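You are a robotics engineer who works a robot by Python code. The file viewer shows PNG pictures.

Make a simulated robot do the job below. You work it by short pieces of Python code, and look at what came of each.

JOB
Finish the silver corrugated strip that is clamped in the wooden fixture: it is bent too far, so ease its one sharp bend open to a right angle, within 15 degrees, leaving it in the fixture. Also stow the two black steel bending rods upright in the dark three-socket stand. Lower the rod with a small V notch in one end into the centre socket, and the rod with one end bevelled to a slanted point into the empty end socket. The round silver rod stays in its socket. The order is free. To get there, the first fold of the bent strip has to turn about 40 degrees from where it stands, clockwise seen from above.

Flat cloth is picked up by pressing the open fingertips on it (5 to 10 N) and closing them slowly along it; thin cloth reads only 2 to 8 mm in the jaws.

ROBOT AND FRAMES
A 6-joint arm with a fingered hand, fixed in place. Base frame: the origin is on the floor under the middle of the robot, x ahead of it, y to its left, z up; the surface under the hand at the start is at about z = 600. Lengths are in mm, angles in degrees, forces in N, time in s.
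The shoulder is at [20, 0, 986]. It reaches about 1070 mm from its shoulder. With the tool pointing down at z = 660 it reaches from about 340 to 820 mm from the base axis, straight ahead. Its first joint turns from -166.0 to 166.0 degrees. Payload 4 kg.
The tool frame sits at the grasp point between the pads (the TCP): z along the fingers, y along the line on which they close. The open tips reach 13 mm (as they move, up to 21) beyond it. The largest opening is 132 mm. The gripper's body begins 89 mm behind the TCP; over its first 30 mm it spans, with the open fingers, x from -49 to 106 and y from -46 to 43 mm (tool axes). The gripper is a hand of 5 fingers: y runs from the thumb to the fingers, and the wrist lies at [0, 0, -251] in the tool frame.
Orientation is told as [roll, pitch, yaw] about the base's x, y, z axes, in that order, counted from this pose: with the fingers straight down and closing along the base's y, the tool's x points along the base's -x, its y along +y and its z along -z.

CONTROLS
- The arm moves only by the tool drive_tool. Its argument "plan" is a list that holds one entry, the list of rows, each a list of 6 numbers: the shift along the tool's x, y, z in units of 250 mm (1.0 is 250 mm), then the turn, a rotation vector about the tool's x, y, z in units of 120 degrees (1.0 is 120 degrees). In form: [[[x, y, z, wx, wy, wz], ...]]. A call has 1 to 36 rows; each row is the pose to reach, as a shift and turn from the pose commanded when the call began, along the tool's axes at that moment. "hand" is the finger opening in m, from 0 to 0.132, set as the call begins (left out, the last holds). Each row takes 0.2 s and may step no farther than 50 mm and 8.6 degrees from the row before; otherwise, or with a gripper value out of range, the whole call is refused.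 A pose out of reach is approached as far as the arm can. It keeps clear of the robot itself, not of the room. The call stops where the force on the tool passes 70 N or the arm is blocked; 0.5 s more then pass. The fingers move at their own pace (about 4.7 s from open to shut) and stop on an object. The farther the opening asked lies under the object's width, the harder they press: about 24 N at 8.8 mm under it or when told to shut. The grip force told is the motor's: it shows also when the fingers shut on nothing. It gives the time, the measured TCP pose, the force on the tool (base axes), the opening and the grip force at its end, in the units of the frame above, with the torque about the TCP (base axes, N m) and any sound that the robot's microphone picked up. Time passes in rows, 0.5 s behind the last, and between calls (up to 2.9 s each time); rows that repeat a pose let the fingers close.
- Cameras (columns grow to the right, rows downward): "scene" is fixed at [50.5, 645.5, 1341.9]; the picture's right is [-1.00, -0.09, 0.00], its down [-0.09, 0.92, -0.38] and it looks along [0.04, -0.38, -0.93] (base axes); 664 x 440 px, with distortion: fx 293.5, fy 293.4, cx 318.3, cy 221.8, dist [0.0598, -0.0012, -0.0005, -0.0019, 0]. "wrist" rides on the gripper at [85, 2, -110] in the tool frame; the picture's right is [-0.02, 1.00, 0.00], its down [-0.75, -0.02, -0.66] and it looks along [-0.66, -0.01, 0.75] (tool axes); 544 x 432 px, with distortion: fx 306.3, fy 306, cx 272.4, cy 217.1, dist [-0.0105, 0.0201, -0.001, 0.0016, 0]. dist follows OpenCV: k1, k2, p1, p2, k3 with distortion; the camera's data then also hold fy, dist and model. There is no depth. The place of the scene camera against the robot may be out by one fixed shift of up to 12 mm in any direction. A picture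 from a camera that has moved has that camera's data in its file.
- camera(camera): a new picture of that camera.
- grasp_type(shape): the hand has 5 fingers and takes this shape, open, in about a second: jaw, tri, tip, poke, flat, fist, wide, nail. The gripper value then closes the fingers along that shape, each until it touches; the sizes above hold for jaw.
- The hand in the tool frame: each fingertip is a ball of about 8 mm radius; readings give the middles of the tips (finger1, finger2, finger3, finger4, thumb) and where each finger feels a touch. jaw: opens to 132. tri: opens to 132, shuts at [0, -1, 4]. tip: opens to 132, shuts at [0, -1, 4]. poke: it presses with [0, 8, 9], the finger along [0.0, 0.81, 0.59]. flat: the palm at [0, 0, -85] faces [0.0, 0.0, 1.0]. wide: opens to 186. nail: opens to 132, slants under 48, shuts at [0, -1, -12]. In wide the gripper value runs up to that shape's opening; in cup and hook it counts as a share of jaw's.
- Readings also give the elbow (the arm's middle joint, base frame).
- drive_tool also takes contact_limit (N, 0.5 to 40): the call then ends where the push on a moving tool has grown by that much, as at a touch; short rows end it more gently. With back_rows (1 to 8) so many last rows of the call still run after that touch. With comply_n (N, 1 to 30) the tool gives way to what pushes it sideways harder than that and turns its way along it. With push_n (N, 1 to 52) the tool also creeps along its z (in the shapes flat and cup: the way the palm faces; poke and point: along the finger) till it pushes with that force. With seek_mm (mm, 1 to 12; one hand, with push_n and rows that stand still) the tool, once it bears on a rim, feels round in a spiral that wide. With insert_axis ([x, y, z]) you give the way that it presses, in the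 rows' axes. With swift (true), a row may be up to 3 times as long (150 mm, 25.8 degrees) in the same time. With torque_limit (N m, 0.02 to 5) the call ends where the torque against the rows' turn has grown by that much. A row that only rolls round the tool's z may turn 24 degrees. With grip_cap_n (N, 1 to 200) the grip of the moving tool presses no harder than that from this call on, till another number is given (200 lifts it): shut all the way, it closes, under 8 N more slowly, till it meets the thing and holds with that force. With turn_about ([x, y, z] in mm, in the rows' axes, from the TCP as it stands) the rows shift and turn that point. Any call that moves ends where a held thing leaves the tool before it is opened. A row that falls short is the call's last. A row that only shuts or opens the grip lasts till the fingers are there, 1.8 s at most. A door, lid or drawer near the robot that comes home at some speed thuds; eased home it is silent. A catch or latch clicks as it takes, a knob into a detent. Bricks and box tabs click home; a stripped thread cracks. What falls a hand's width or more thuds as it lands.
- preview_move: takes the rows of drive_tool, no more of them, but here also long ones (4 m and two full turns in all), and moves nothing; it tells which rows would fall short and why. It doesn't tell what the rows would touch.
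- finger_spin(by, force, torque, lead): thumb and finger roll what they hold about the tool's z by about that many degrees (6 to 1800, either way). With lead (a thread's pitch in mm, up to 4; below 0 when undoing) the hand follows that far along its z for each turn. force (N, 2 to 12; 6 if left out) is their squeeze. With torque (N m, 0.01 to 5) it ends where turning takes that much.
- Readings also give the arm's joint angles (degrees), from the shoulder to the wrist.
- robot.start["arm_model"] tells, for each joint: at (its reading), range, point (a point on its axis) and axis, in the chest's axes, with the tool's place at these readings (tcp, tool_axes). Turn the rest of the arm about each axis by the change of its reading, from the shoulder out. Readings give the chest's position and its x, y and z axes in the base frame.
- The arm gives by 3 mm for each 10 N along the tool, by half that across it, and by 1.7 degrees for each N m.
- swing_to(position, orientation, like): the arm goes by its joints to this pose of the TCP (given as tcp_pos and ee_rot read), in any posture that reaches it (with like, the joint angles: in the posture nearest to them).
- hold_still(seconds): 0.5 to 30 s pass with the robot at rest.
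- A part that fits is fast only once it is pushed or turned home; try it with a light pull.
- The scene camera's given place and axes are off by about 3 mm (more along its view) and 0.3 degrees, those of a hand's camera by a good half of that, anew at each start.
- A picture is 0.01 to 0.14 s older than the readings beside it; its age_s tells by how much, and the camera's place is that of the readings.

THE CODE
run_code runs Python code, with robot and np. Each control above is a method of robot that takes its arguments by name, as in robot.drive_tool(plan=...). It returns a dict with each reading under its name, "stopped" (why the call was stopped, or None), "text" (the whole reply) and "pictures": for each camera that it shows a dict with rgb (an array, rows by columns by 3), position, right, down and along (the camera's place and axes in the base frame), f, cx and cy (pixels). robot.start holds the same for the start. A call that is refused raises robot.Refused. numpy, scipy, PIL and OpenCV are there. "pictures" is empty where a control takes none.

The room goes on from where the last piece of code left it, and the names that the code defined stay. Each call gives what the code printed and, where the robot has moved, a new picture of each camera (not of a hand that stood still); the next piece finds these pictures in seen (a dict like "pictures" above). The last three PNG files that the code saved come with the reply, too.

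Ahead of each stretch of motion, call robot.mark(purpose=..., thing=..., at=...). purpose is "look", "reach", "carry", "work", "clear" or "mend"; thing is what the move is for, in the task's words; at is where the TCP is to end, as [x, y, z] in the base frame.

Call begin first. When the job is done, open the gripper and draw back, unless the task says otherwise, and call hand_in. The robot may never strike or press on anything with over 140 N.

Request:
begin()

```text
The code runs in /workdir/runs/start0.
time_s: 0.0
tcp_pos: [-47.2, 628.4, 1030.4]
ee_rot: [0.0, 0.0, 0.0]
force: [0.7, 0.2, -0.1]
ft_torque: [0.02, 0.01, 0.0]
opening: 131.9
gripper_force: 0.0
shape: jaw
fingertips: [[35.4, 73.6, 4.8], [12.1, 74.1, 5.0], [-11.8, 74.2, 5.0], [-34.9, 74.1, 5.6], [0.5, -75.4, 2.7]]
joint angles: [-96.1, 32.7, 0.0, 74.2, 0.0, 73.2, 6.1]
elbow: [-8.1, 278.0, 1347.7]
chest position: [0.5, -0.3, 985.3]
chest axes: [[1.0, 0.0, 0.0], [0.0, 1.0, 0.0], [0.0, 0.0, 1.0]]
at 0 s; pictures: scene, wrist
```

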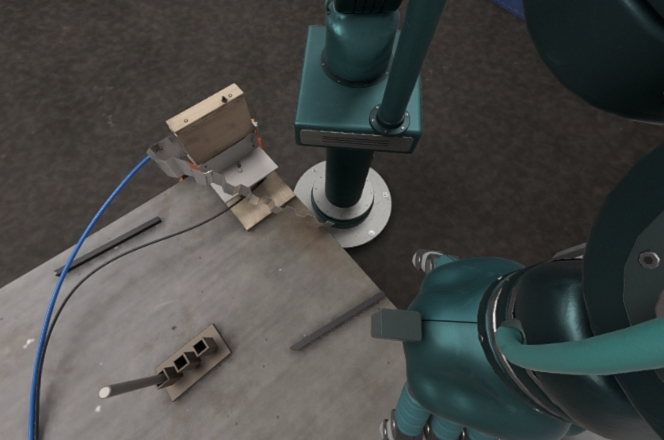

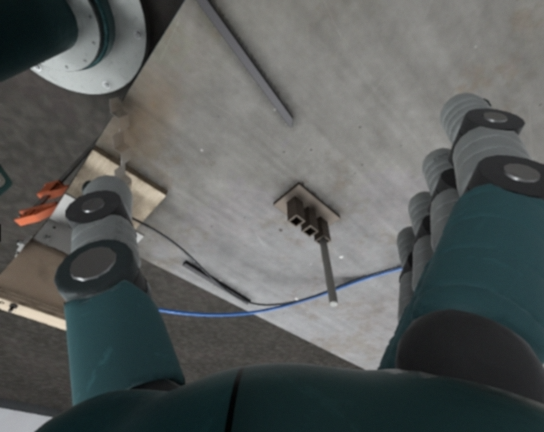

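```python
import numpy as np, cv2
from PIL import Image
s=robot.start
print(s.keys())
print(s['arm_model'])
for k,p in s['pictures'].items():
    print(k,{a:b for a,b in p.items() if a!='rgb'})
def crop(p,box,sc,name):
    im=Image.fromarray(p['rgb']).crop(box)
    im=im.resize((im.width*sc,im.height*sc),Image.BICUBIC); im.save(name)
P=s['pictures']
crop(P['scene'],(130,70,350,260),5,'a.png')
crop(P['scene'],(30,190,410,430),3,'b.png')
crop(P['wrist'],(0,0,400,350),3,'c.png')
```

```text
dict_keys(['stopped', 'text', 'time_s', 'tcp_pos', 'ee_rot', 'force', 'ft_torque', 'opening', 'gripper_force', 'shape', 'fingertips', 'joint angles', 'elbow', 'chest position', 'chest axes', 'pictures', 'arm_model'])
{'at': [-96.13, 32.65, 0.0, 74.17, 0.0, 73.18, 6.13], 'range': [[-164.0, 164.0], [-84.0, 118.0], [0.0, 0.0], [2.0, 147.0], [-84.0, 84.0], [-115.0, 115.0], [-172.0, 172.0]], 'point': [[20.0, 0.0, -176.1], [20.0, 0.0, 0.0], [12.1, 73.2, 114.9], [-9.8, 277.7, 361.1], [-39.0, 549.4, 320.6], [-47.6, 629.4, 296.3], [-47.6, 629.4, 226.3]], 'axis': [[0.0, 0.0, -1.0], [-0.9943, -0.1068, 0.0], [0.0, 0.0, 0.0], [-0.9943, -0.1068, 0.0], [0.0309, -0.2878, -0.9572], [-0.9943, -0.1068, 0.0], [0.0, 0.0, -1.0]], 'slides': [False, False, False, False, False, False, False], 'tcp': [-47.6, 629.4, 44.9], 'tool_axes': [[-1.0, -0.0001, 0.0], [-0.0001, 1.0, 0.0], [0.0, 0.0, -1.0]]}
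scene {'position': array([  50.5,  645.5, 1341.9]), 'right': array([-0.9956, -0.0939,  0.    ]), 'down': array([-0.0869,  0.9216, -0.3783]), 'along': array([ 0.0355, -0.3766, -0.9257]), 'f': 293.5, 'cx': 318.3, 'cy': 221.8, 'fy': 293.4, 'dist': array([ 0.0598, -0.0012, -0.0005, -0.0019,  0.    ]), 'model': 'radial', 'age_s': 0.039}
wrist {'position': array([-132.7,  630. , 1140. ]), 'right': array([2.140e-02, 9.998e-01, 7.000e-04]), 'down': array([ 0.7531, -0.0166,  0.6576]), 'along': array([ 0.6575, -0.0135, -0.7533]), 'f': 306.3, 'cx': 272.4, 'cy': 217.1, 'fy': 306.0, 'dist': array([-0.0105,  0.0201, -0.001 ,  0.0016,  0.    ]), 'model': 'radial', 'age_s': 0.023}
at 0 s; pictures: a.png, b.png, c.png
```

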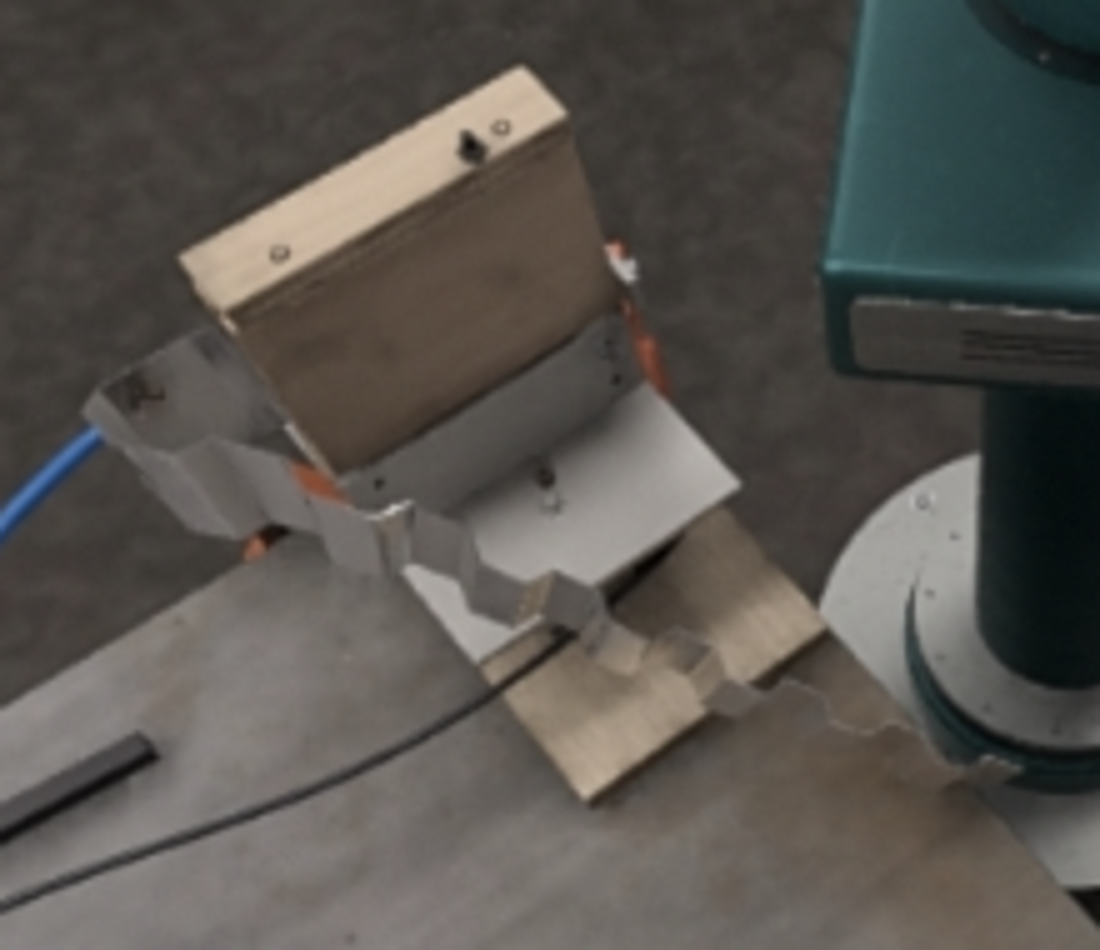

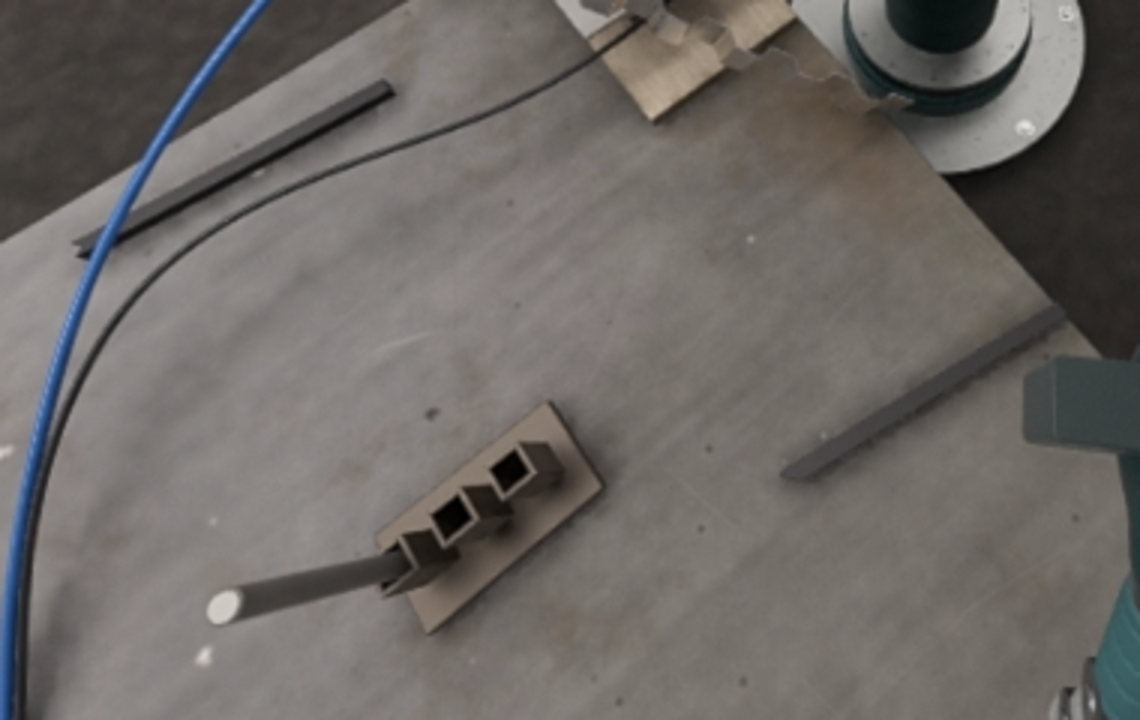

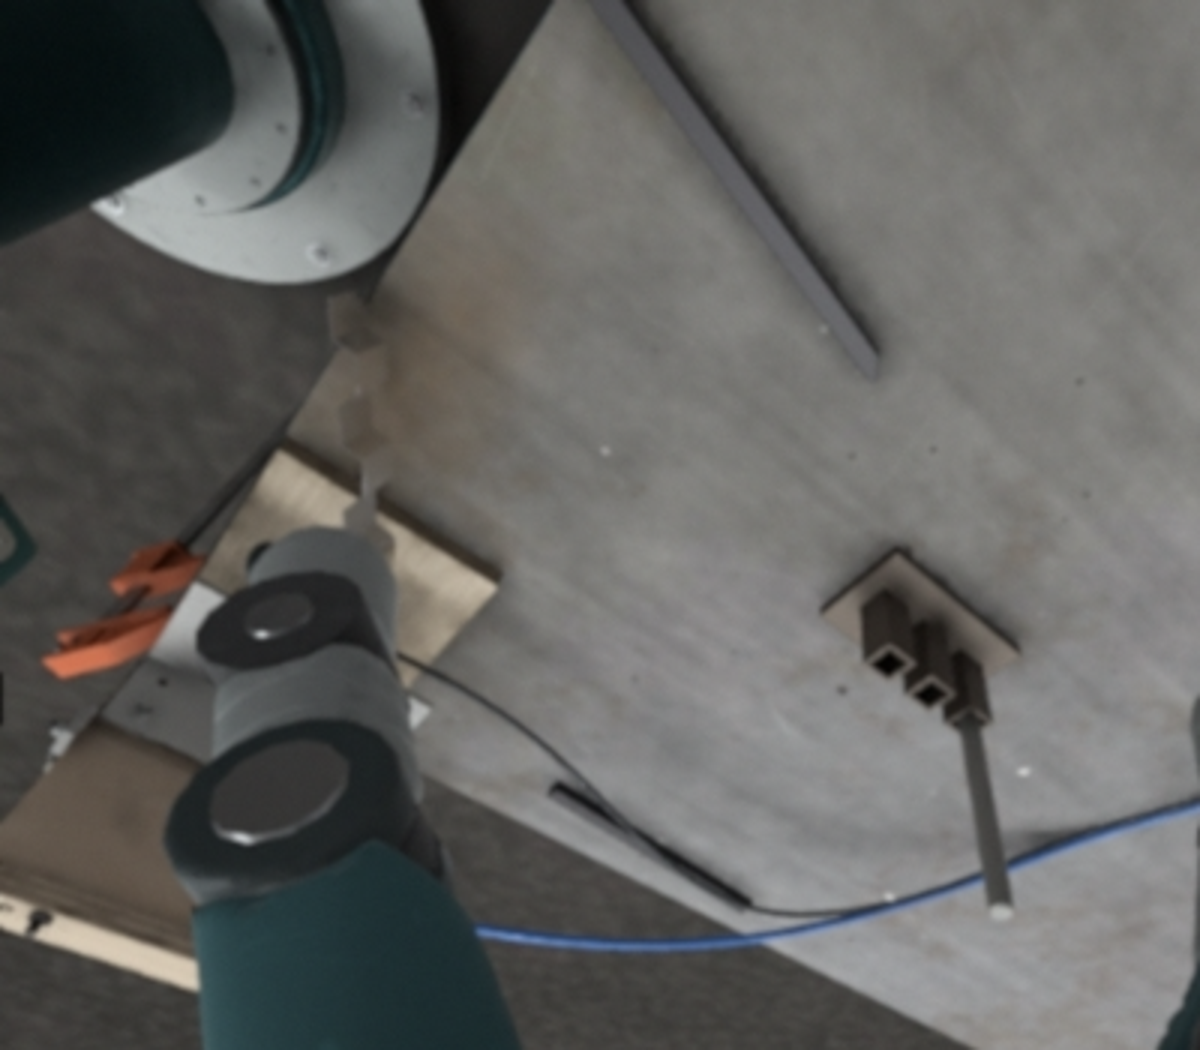

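```python
from scipy.spatial.transform import Rotation as Rot, Slerp
from PIL import ImageDraw
np.set_printoptions(precision=1,suppress=True,linewidth=160)
def K(p): return np.array([[p['f'],0,p['cx']],[0,p['fy'],p['cy']],[0,0,1.]])
def Rc(p):
    M=np.array([p['right'],p['down'],p['along']]).T
    u,_,v=np.linalg.svd(M); return u@v
def ray(p,uv):
    n=cv2.undistortPoints(np.array([[uv]],float),K(p),np.array(p['dist'],float))[0,0]
    d=Rc(p)@np.array([n[0],n[1],1]); return np.array(p['position'],float),d/np.linalg.norm(d)
def onz(p,uv,z):
    o,d=ray(p,uv); return o+d*(z-o[2])/d[2]
def proj(p,X):
    X=np.atleast_2d(np.array(X,float)); c=(X-p['position'])@Rc(p)
    return cv2.projectPoints(c,np.zeros(3),np.zeros(3),K(p),np.array(p['dist'],float))[0][:,0]
def tri(*obs):
    A=np.zeros((3,3));b=np.zeros(3);rs=[]
    for p,uv in obs:
        o,d=ray(p,uv);M=np.eye(3)-np.outer(d,d);A+=M;b+=M@o;rs.append((o,M))
    X=np.linalg.solve(A,b); return X,[round(float(np.linalg.norm(M@(X-o))),1) for o,M in rs]
S0=P['scene'];W0=P['wrist']
fa=lambda x,y:(130+x/5-.5,70+y/5-.5)
fb=lambda x,y:(30+x/3-.5,190+y/3-.5)
fc=lambda x,y:(x/3-.5,y/3-.5)
for n,a,b in [('rodtop',fb(225,606),fc(1001,912)),('sockE',fb(509,469),fc(888,662)),('sockC',fb(451,516),fc(930,692)),
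 ('base1',fb(551,401),fc(823,610)),('base2',fb(604,486),fc(898,550)),('base3',fb(429,633),fc(1020,654)),
 ('bevel tip',fb(781,474),fc(874,380)),('notch end',fb(78,249),fc(750,905)),('notch rod other',fb(390,87),fc(555,790)),
 ('wood1',fa(590,800),fc(498,585)),('wood2',fa(826,628),fc(281,450)),('spot',fb(751,239),fc(605,451)),('spot2',fb(204,657),fc(1023,771)),('spot3',fb(431,413),fc(842,690)),('spot4',fb(701,528),fc(933,449)),('strip end',fa(1015,768),fc(330,300)),('screw',fa(470,148),fc(38,922))]:
    print(n,*tri((S0,a),(W0,b)))
```

```text
rodtop [363.8 734.4 818. ] [2.2, 2.2]
sockE [301.8 671.4 653.3] [1.2, 1.2]
sockC [334.3 703.3 650.7] [1.3, 1.3]
base1 [305.5 624.3 588.1] [0.1, 0.1]
base2 [249.9 680.3 589.7] [0.7, 0.7]
base3 [353.1 782.1 588.8] [1.6, 1.6]
bevel tip [114.6 660.2 600.5] [1.0, 1.0]
notch end [735.  534.3 564.9] [2.1, 2.1]
notch rod other [513.4 371.3 586.4] [1.9, 1.9]
wood1 [266.  385.8 602. ] [1.2, 1.2]
wood2 [153.3 271.3 602.2] [1.5, 1.5]
spot [166.2 480.7 588.5] [0.2, 0.2]
spot2 [512.8 808.1 571.7] [2.5, 2.5]
spot3 [402.2 639.4 575.5] [0.7, 0.7]
spot4 [171.8 702.2 584.5] [1.5, 1.5]
strip end [ 41.1 364.8 648.5] [1.2, 1.2]
screw [290.7 199.5 864.7] [2.9, 2.9]
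at 0 s; pictures: none, as the robot has not moved
```

```python
def ortho(p,z,xr,yr,res,name=None,grid=50,gain=1.0):
    xs=np.arange(xr[0],xr[1],res);ys=np.arange(yr[1],yr[0],-res)
    X,Y=np.meshgrid(xs,ys);Pts=np.c_[X.ravel(),Y.ravel(),np.full(X.size,z)]
    uv=proj(p,Pts).reshape(X.shape+(2,)).astype(np.float32)
    im=cv2.remap(p['rgb'],uv[...,0],uv[...,1],cv2.INTER_CUBIC)
    im=np.clip(im.astype(float)*gain,0,255).astype(np.uint8)
    im=Image.fromarray(im);d=ImageDraw.Draw(im)
    if grid:
      for x in np.arange(np.ceil(xr[0]/grid)*grid,xr[1],grid):
        d.text(((x-xr[0])/res+2,2),str(int(x)),fill=(255,255,0))
        for y in np.arange(np.ceil(yr[0]/grid)*grid,yr[1],grid):
            u,v=(x-xr[0])/res,(yr[1]-y)/res
            d.line([u-3,v,u+3,v],fill=(255,255,0));d.line([u,v-3,u,v+3],fill=(255,255,0))
      for y in np.arange(np.ceil(yr[0]/grid)*grid,yr[1],grid): d.text((2,(yr[1]-y)/res),str(int(y)),fill=(255,255,0))
    if name: im.save(name)
    return im
def avg(cam,n=8):
    ps=[robot.camera(camera=cam)['pictures'][cam] for i in range(n)]
    q=dict(ps[-1]);q['f32']=np.mean([p['rgb'].astype(np.float32) for p in ps],0);q['rgb']=np.clip(q['f32']+.5,0,255).astype(np.uint8);return q
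S0a=avg('scene',4);W0a=avg('wrist',4)
print(np.abs(S0a['f32']-S0['rgb']).mean())
ortho(S0a,600,(-150,800),(50,900),0.8,'a.png')
crop(S0a,(140,120,250,215),11,'b.png')
crop(S0a,(230,170,345,245),11,'c.png')
print(robot.camera(camera='scene')['text'])
```

```text
0.6773729
taken
at 0 s; pictures: a.png, b.png, c.png
```

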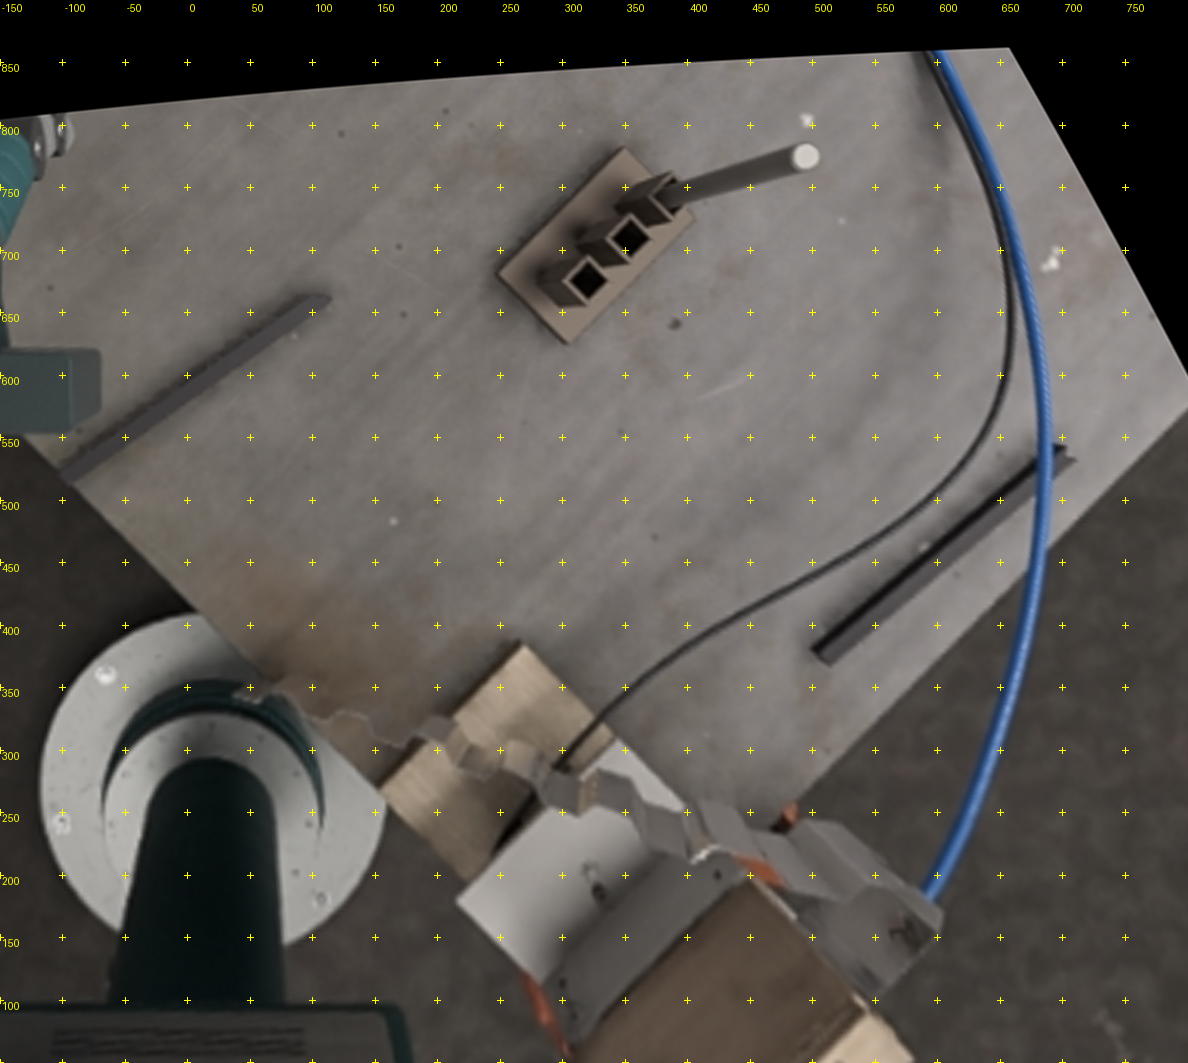

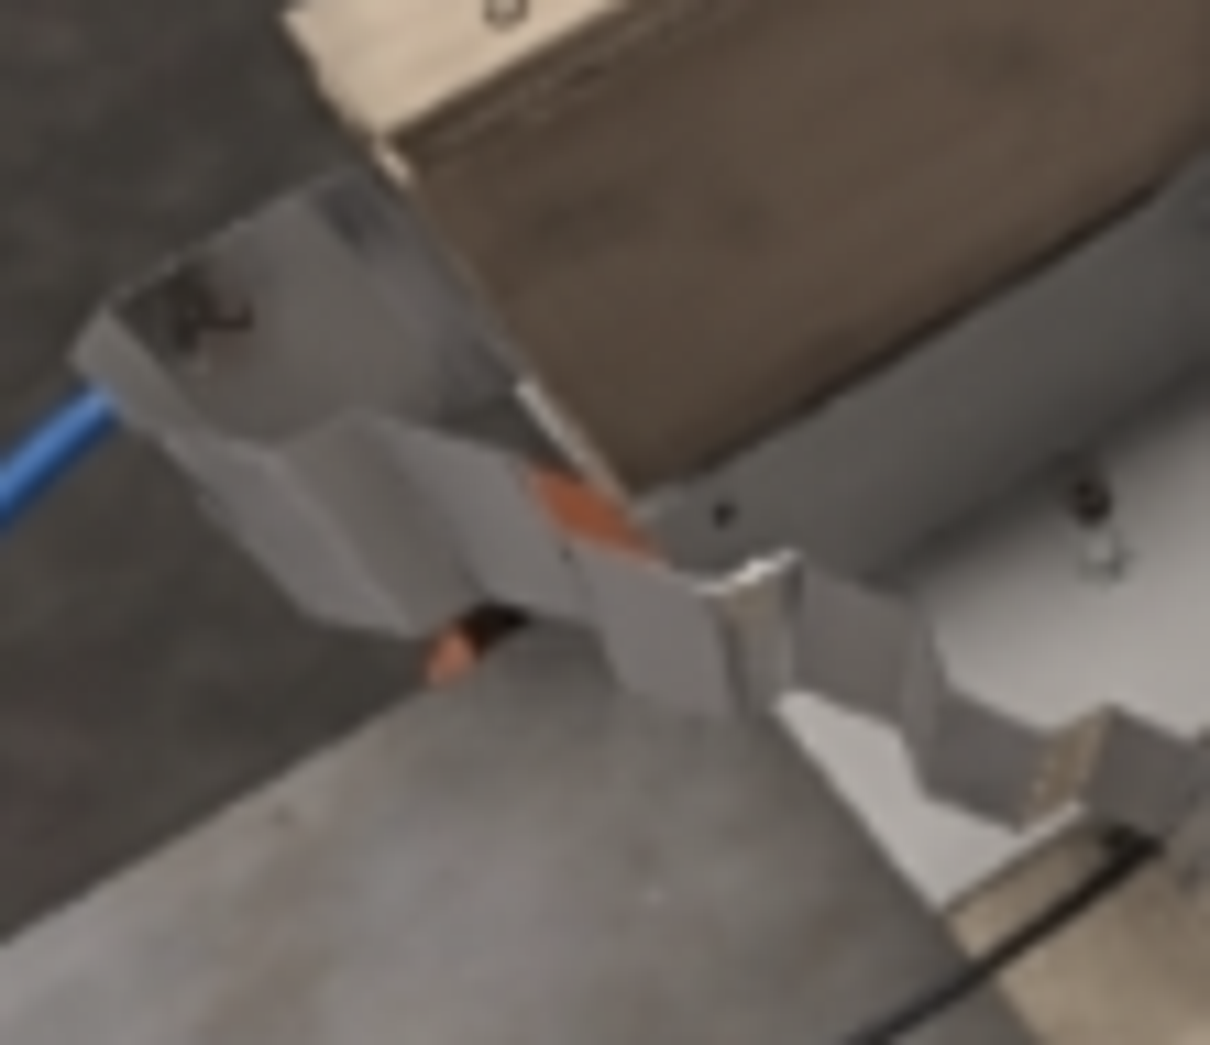

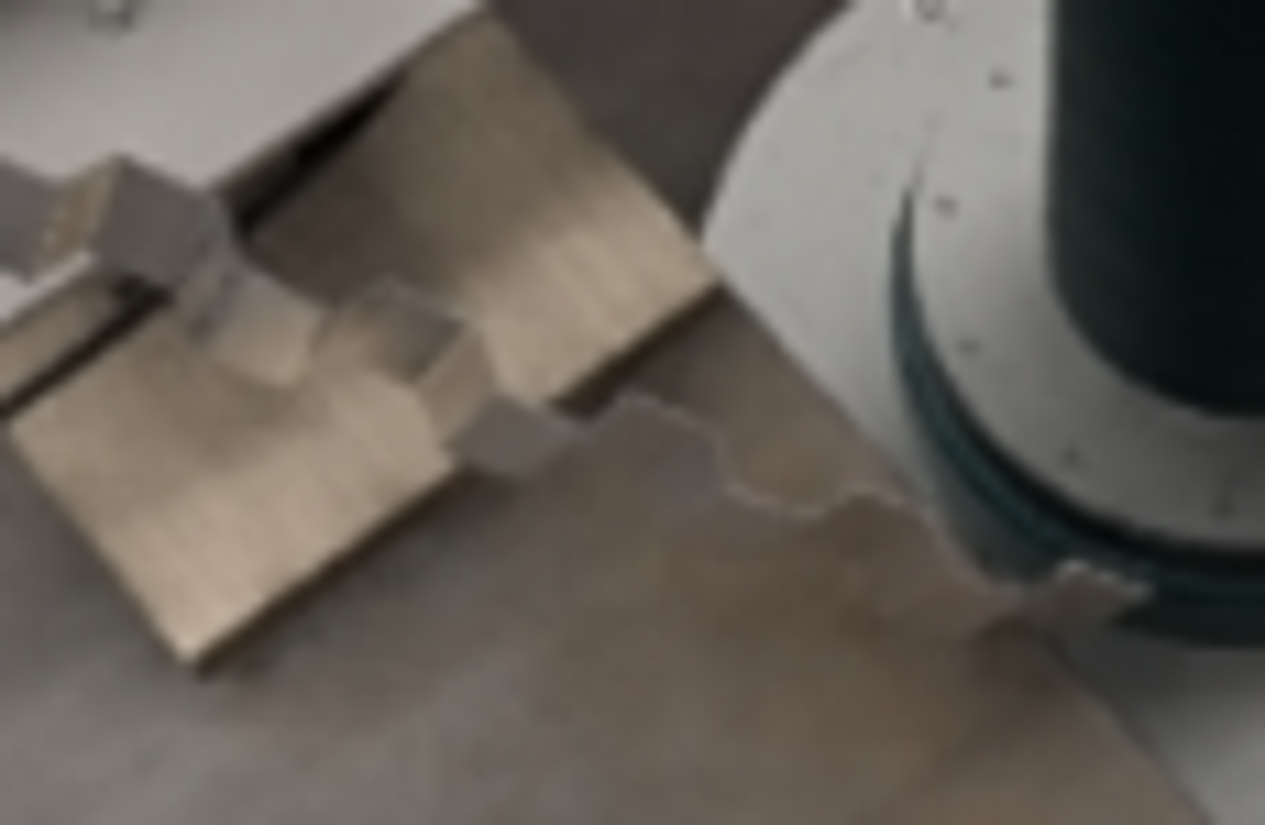

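```python
def zoom(p,box,sc,name,lo=None,hi=None,pts=None,step=10,gam=1.0):
    a=p.get('f32',p['rgb']).astype(np.float32)[box[1]:box[3],box[0]:box[2]]
    a=cv2.resize(a,None,fx=sc,fy=sc,interpolation=cv2.INTER_CUBIC)
    if lo is None: lo,hi=np.percentile(a,[0.5,99.5])
    im=Image.fromarray((np.clip((a-lo)/(hi-lo),0,1)**gam*255).astype(np.uint8));d=ImageDraw.Draw(im)
    T=lambda u,v:((u-box[0]+.5)*sc,(v-box[1]+.5)*sc)
    for u in range(-(-box[0]//step)*step,box[2],step):
        x,_=T(u,0);d.line([x,0,x,8],fill=(255,255,0));d.text((x+2,8),str(u),fill=(255,255,0))
    for v in range(-(-box[1]//step)*step,box[3],step):
        _,y=T(0,v);d.line([0,y,8,y],fill=(255,255,0));d.text((10,y-4),str(v),fill=(255,255,0))
    if pts is not None:
        for u,v in pts:
            x,y=T(u,v);d.ellipse([x-2,y-2,x+2,y+2],fill=(255,0,0))
    im.save(name)
    return lambda x,y:(box[0]+x/sc-.5,box[1]+y/sc-.5)
za=zoom(W0a,(80,80,170,200),9,'a.png',40,160)
zb=zoom(S0a,(235,180,345,250),11,'b.png',40,150)
zc=zoom(S0a,(140,120,250,215),11,'c.png',50,140)
```

```text
at 0 s; pictures: a.png, b.png, c.png
```

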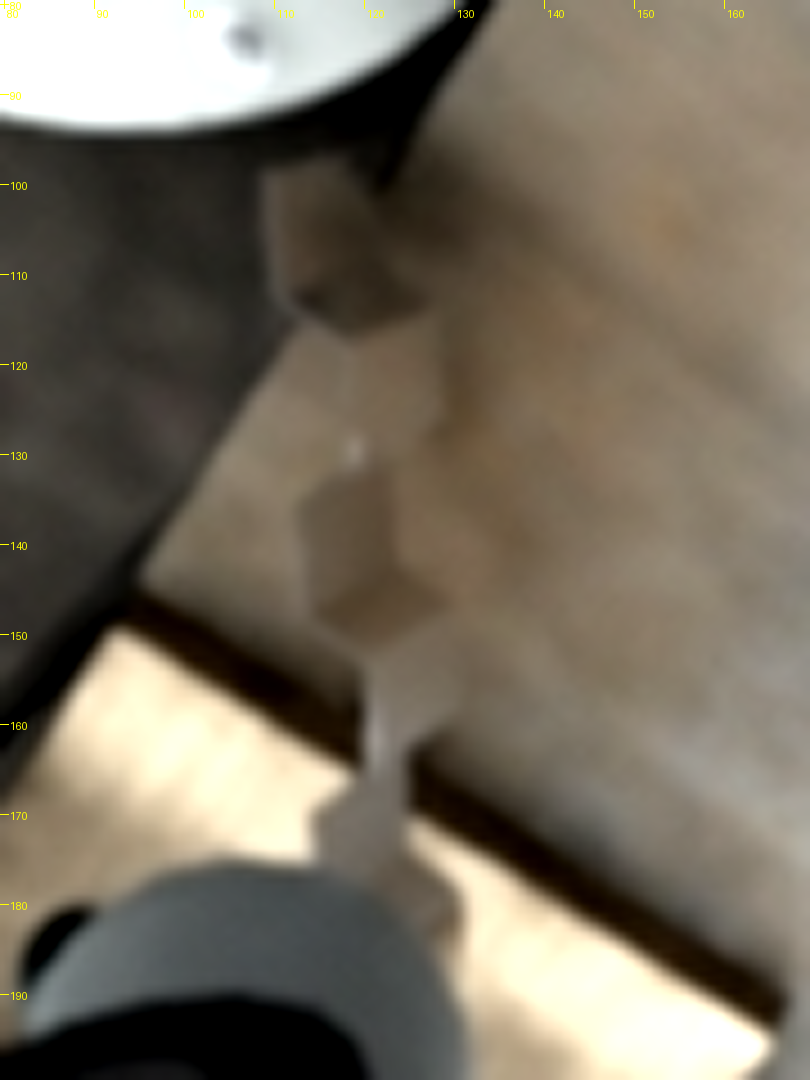

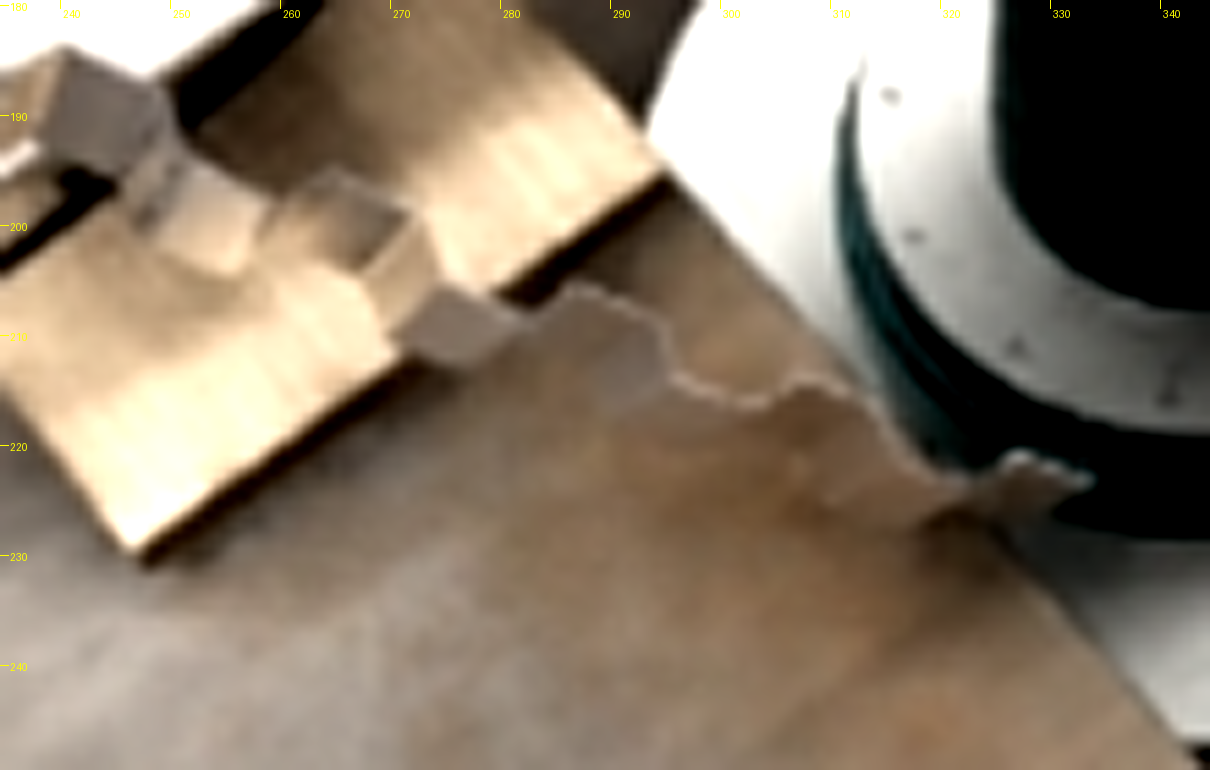

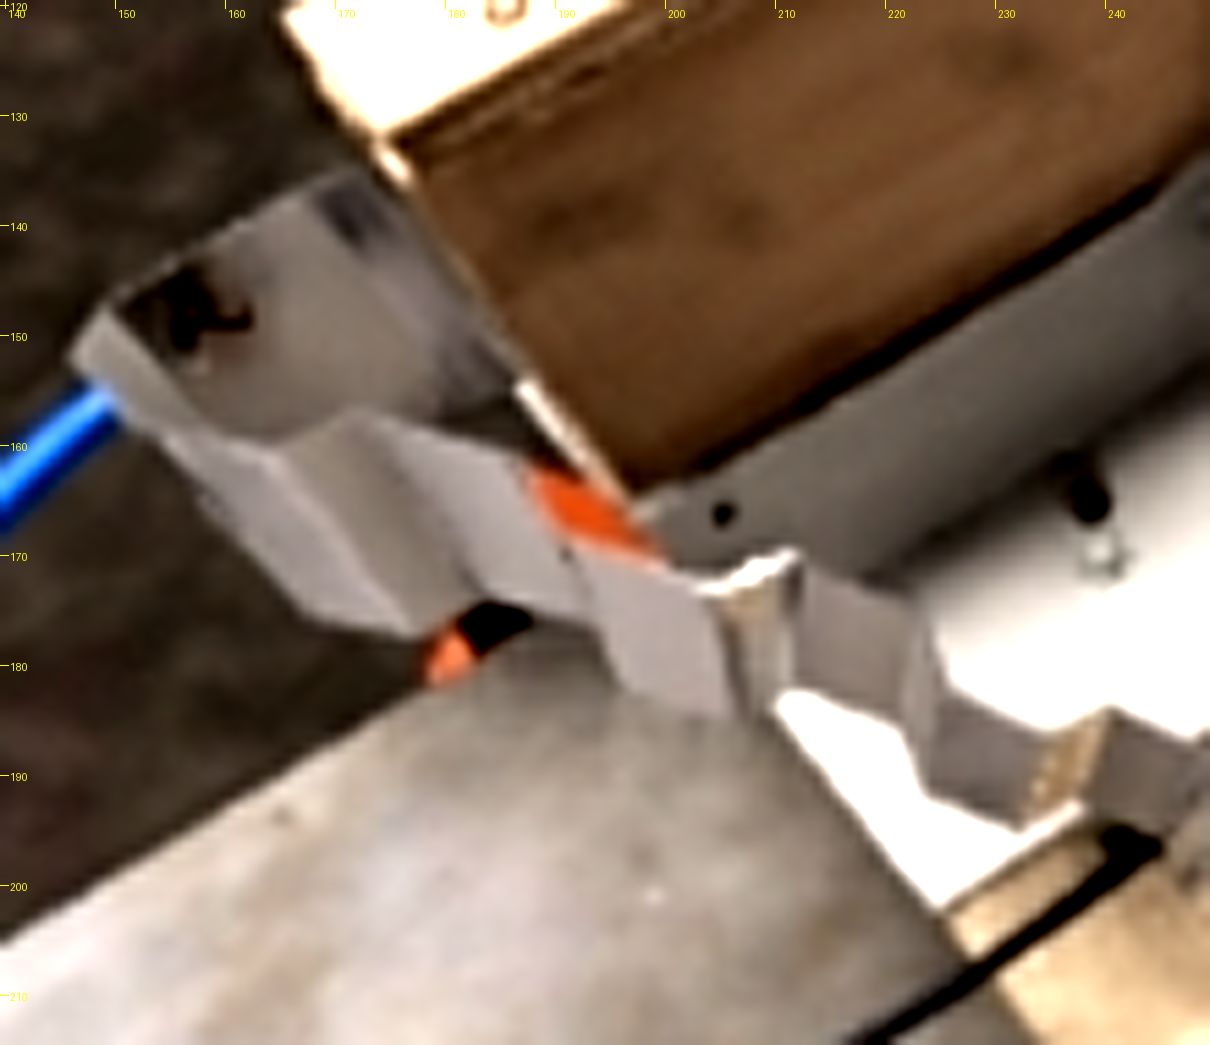

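```python
se=[(333.5,223),(327,220.7),(322.5,223.5),(316,221.5),(313,216),(307,214),(303,216.3),(295.5,214),(294,208.5),(286.5,205.5),(282,208.3),(274.5,205.3),(272,199),(264.5,195),(259,198),(251,193),(248.5,187),(240.3,184),(235,186),(225.5,181.5),(223,174),(212,170.3),(204,173),(191,168),(187,162),(172,157),(164.5,161),(155,158.5),(146,152),(149,147.5),(170,135.5)]
we=[(108.5,98.5),(110,112),(118,116.5),(119,131),(112.5,135.5),(114,148.5),(120,152.5),(121,166),(114,171)]
for a,b in zip(se,we): print(*tri((S0,a),(W0,b)))
print(proj(S0,[[0,0,0],[20,0,0],[20,0,986]]),proj(W0,[[0,0,0],[20,0,0]]))
for z in (800,850,870,900):
    print(z,[onz(S0,fa(*q),z) for q in [(180,260),(225,316),(568,113),(522,66)]])
for z in (750,780,800,830,850):
    print(z,[onz(S0,q,z) for q in [(170,135.5),(149,147.5),(146,152),(164.5,161),(172,157),(187,162)]])
zoom(W0a,(0,140,200,350),5,'a.png')
zoom(S0a,(40,200,180,300),8,'b.png')
zoom(W0a,(160,240,420,340),5,'c.png')
```

```text
[ 38.6 365.3 651.1] [1.1, 1.1]
[ 55.6 365.8 663. ] [1.4, 1.4]
[ 66.3 371.5 655.2] [1.7, 1.7]
[ 82.1 375.5 675.4] [1.4, 1.4]
[ 91.2 360.3 672.4] [1.4, 1.4]
[105.1 364.6 690.6] [1.7, 1.7]
[114.3 370.1 687.5] [1.6, 1.6]
[131.2 371.8 702.4] [1.3, 1.3]
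[135.5 361.7 710.6] [1.4, 1.4]
[[340.2 205.4]
 [336.3 205.1]
 [366.5 -22.5]] [[70.2 10.7]
 [73.3 18.6]]
800 [array([436.8, 214.1, 800. ]), array([409.3, 242. , 800. ]), array([281. , 108.9, 800. ]), array([308. ,  82.6, 800. ])]
850 [array([401.1, 253.9, 850. ]), array([376.2, 279.2, 850. ]), array([259.7, 158.5, 850. ]), array([284.3, 134.6, 850. ])]
870 [array([386.9, 269.9, 870. ]), array([363. , 294.1, 870. ]), array([251.2, 178.3, 870. ]), array([274.8, 155.3, 870. ])]
900 [array([365.5, 293.7, 900. ]), array([343.1, 316.4, 900. ]), array([238.5, 208. , 900. ]), array([260.5, 186.5, 900. ])]
750 [array([450.7, 214. , 750. ]), array([489.1, 253.4, 750. ]), array([492.1, 266.4, 750. ]), array([443.7, 286.1, 750. ]), array([429.9, 273.5, 750. ]), array([392.5, 283.2, 750. ])]
780 [array([430.5, 235.9, 780. ]), array([466.8, 273.2, 780. ]), array([469.7, 285.7, 780. ]), array([423.8, 304.3, 780. ]), array([410.6, 292.3, 780. ]), array([375.1, 301.6, 780. ])]
800 [array([416.9, 250.5, 800. ]), array([452. , 286.5, 800. ]), array([454.8, 298.5, 800. ]), array([410.5, 316.4, 800. ]), array([397.8, 304.9, 800. ]), array([363.6, 313.8, 800. ])]
830 [array([396.6, 272.3, 830. ]), array([429.8, 306.4, 830. ]), array([432.4, 317.7, 830. ]), array([390.6, 334.7, 830. ]), array([378.6, 323.7, 830. ]), array([346.2, 332.2, 830. ])]
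850 [array([383.1, 286.9, 850. ]), array([415. , 319.6, 850. ]), array([417.5, 330.5, 850. ]), array([377.3, 346.8, 850. ]), array([365.8, 336.3, 850. ]), array([334.7, 344.4, 850. ])]
at 0 s; pictures: a.png, b.png, c.png
```

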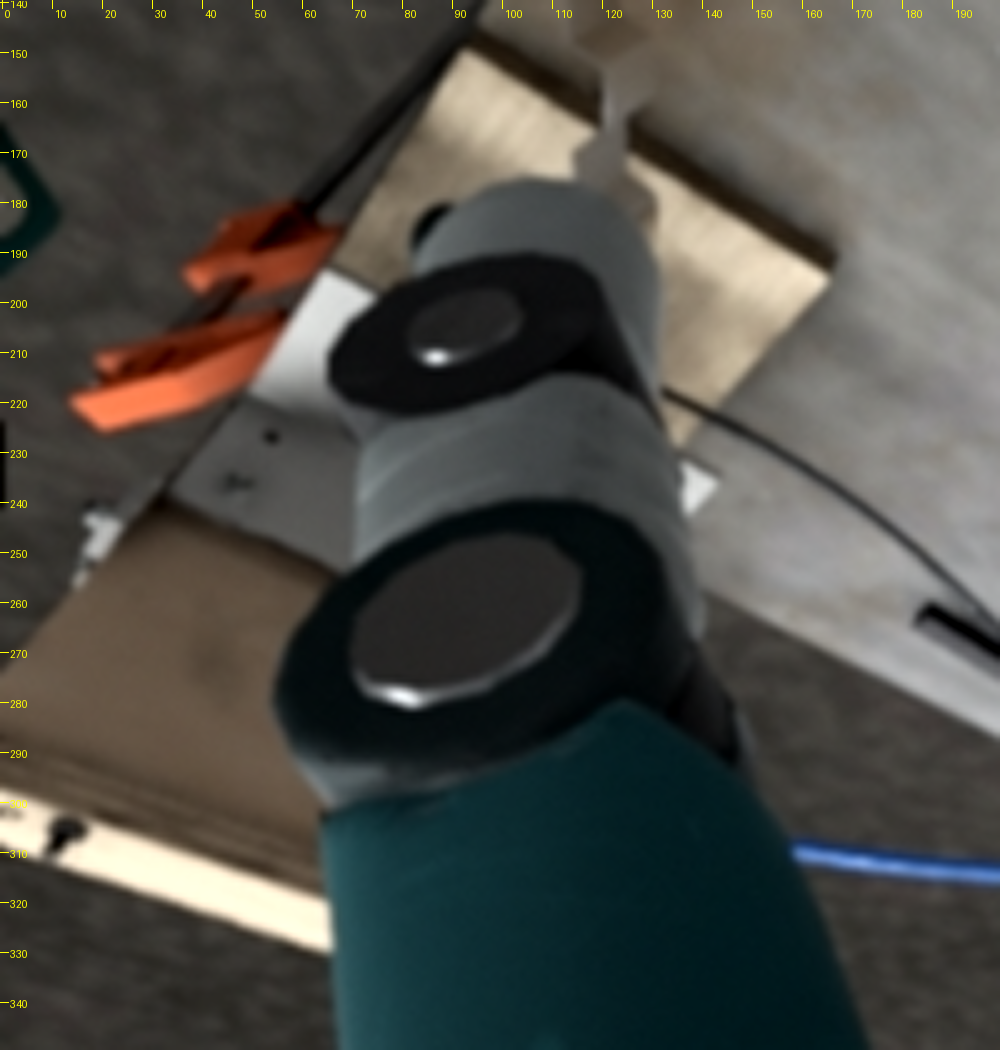

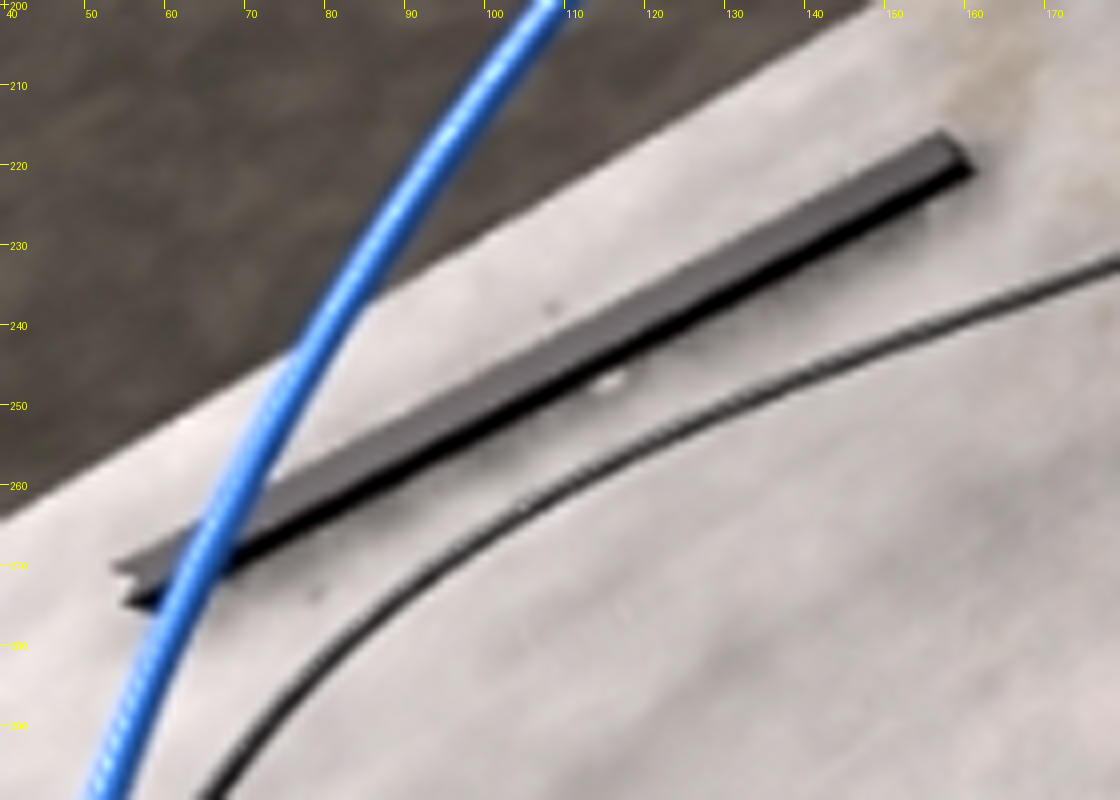

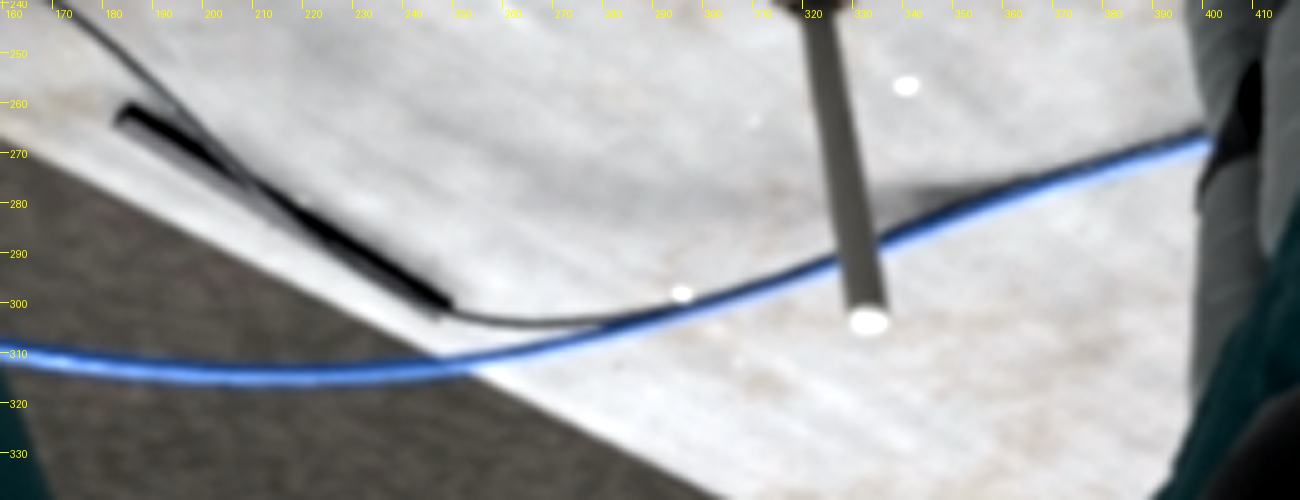

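```python
from scipy.optimize import least_squares
from scipy import ndimage as ndi
def gray(p): return p.get('f32',p['rgb']).astype(np.float32).mean(2)
def blob(p,uv,sign=1,r=3,s=1.0):
    g=gray(p);d=sign*(ndi.gaussian_filter(g,s)-ndi.gaussian_filter(g,3*s))
    u,v=int(round(uv[0])),int(round(uv[1]));w=d[v-r:v+r+1,u-r:u+r+1];j,i=np.unravel_index(w.argmax(),w.shape);u+=i-r;v+=j-r
    du=.5*(d[v,u-1]-d[v,u+1])/(d[v,u-1]-2*d[v,u]+d[v,u+1]);dv=.5*(d[v-1,u]-d[v+1,u])/(d[v-1,u]-2*d[v,u]+d[v+1,u])
    return (float(u+du),float(v+dv)),float(d[v,u])
ortho(W0a,590,(-100,800),(200,900),0.8,'a.png');ortho(S0a,590,(-100,800),(200,900),0.8,'b.png')
def trace_blue(p,axis,rng,win):
    a=p['f32'];b=np.clip(a[...,2]-a[...,0]-25,0,None);out=[]
    for t in rng:
        l=b[t,win[0]:win[1]] if axis=='row' else b[win[0]:win[1],t]
        if l.sum()<30: continue
        c=(l*np.arange(*win)).sum()/l.sum();out.append((c,t) if axis=='row' else (t,c))
    return out
bs=trace_blue(S0a,'row',range(157,440),(0,200));bw=trace_blue(W0a,'col',range(162,398,15),(250,330))
def curve3(p1,c1,p2,c2):
    R1=[ray(p1,q) for q in c1];out=[]
    for q in c2:
        o,d=ray(p2,q)
        e=[abs((o1-o)@np.cross(d,d1))/np.linalg.norm(np.cross(d,d1)) for o1,d1 in R1]
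        i=int(np.argmin(e));X,r=tri((p1,c1[i]),(p2,q));out.append(np.r_[X,r[0]])
    return np.array(out)
print(curve3(S0a,bs,W0a,bw))
from scipy.interpolate import splprep,splev
def dense(pts,n=400):
    t,_=splprep(np.array(pts).T,s=0);return list(np.array(splev(np.linspace(0,1,n),t)).T)
ks=dense([fb(*q) for q in [(640,22),(590,60),(500,108),(400,146),(300,184),(220,226),(150,281),(100,345),(60,430),(35,520),(22,620),(20,715)]])
kw=[fc(*q) for q in [(402,657),(450,681),(500,713),(550,755),(600,805),(660,855),(720,893),(760,909),(800,914),(850,912)]]
print(curve3(S0a,ks,W0a,kw))
```

```text
[[548.9 335.7 711.2   0.5]
 [560.6 369.9 710.5   0.7]
 [574.4 405.4 706.9   0.4]
 [587.3 442.  702.4   0.3]
 [600.  479.  695.    0.4]
 [612.  518.1 685.7   0.4]
 [620.5 557.4 677.1   0.3]
 [629.3 598.6 663.6   0.2]
 [636.2 641.  648.2   0.3]
 [638.4 685.5 634.1   0.4]
 [638.9 730.1 619.8   0.1]
 [629.3 822.3 588.3   0.4]
 [617.9 866.4 577.3   0.4]
 [619.  891.2 565.4  23.1]
 [580.7 899.4 595.   45.1]]
[[288.9 326.5 654.2   0.2]
 [314.5 352.7 652.2   0.2]
 [347.2 381.4 652.8   0.1]
 [384.1 413.  662.    0.2]
 [428.5 446.  675.    0.1]
 [500.4 483.1 670.3   0.1]
 [555.8 528.6 670.9   0. ]
 [580.6 562.5 671.3   0.2]
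 [600.2 597.7 664.2   0.2]
 [613.9 643.6 653.8   0.1]]
at 0 s; pictures: a.png, b.png
```

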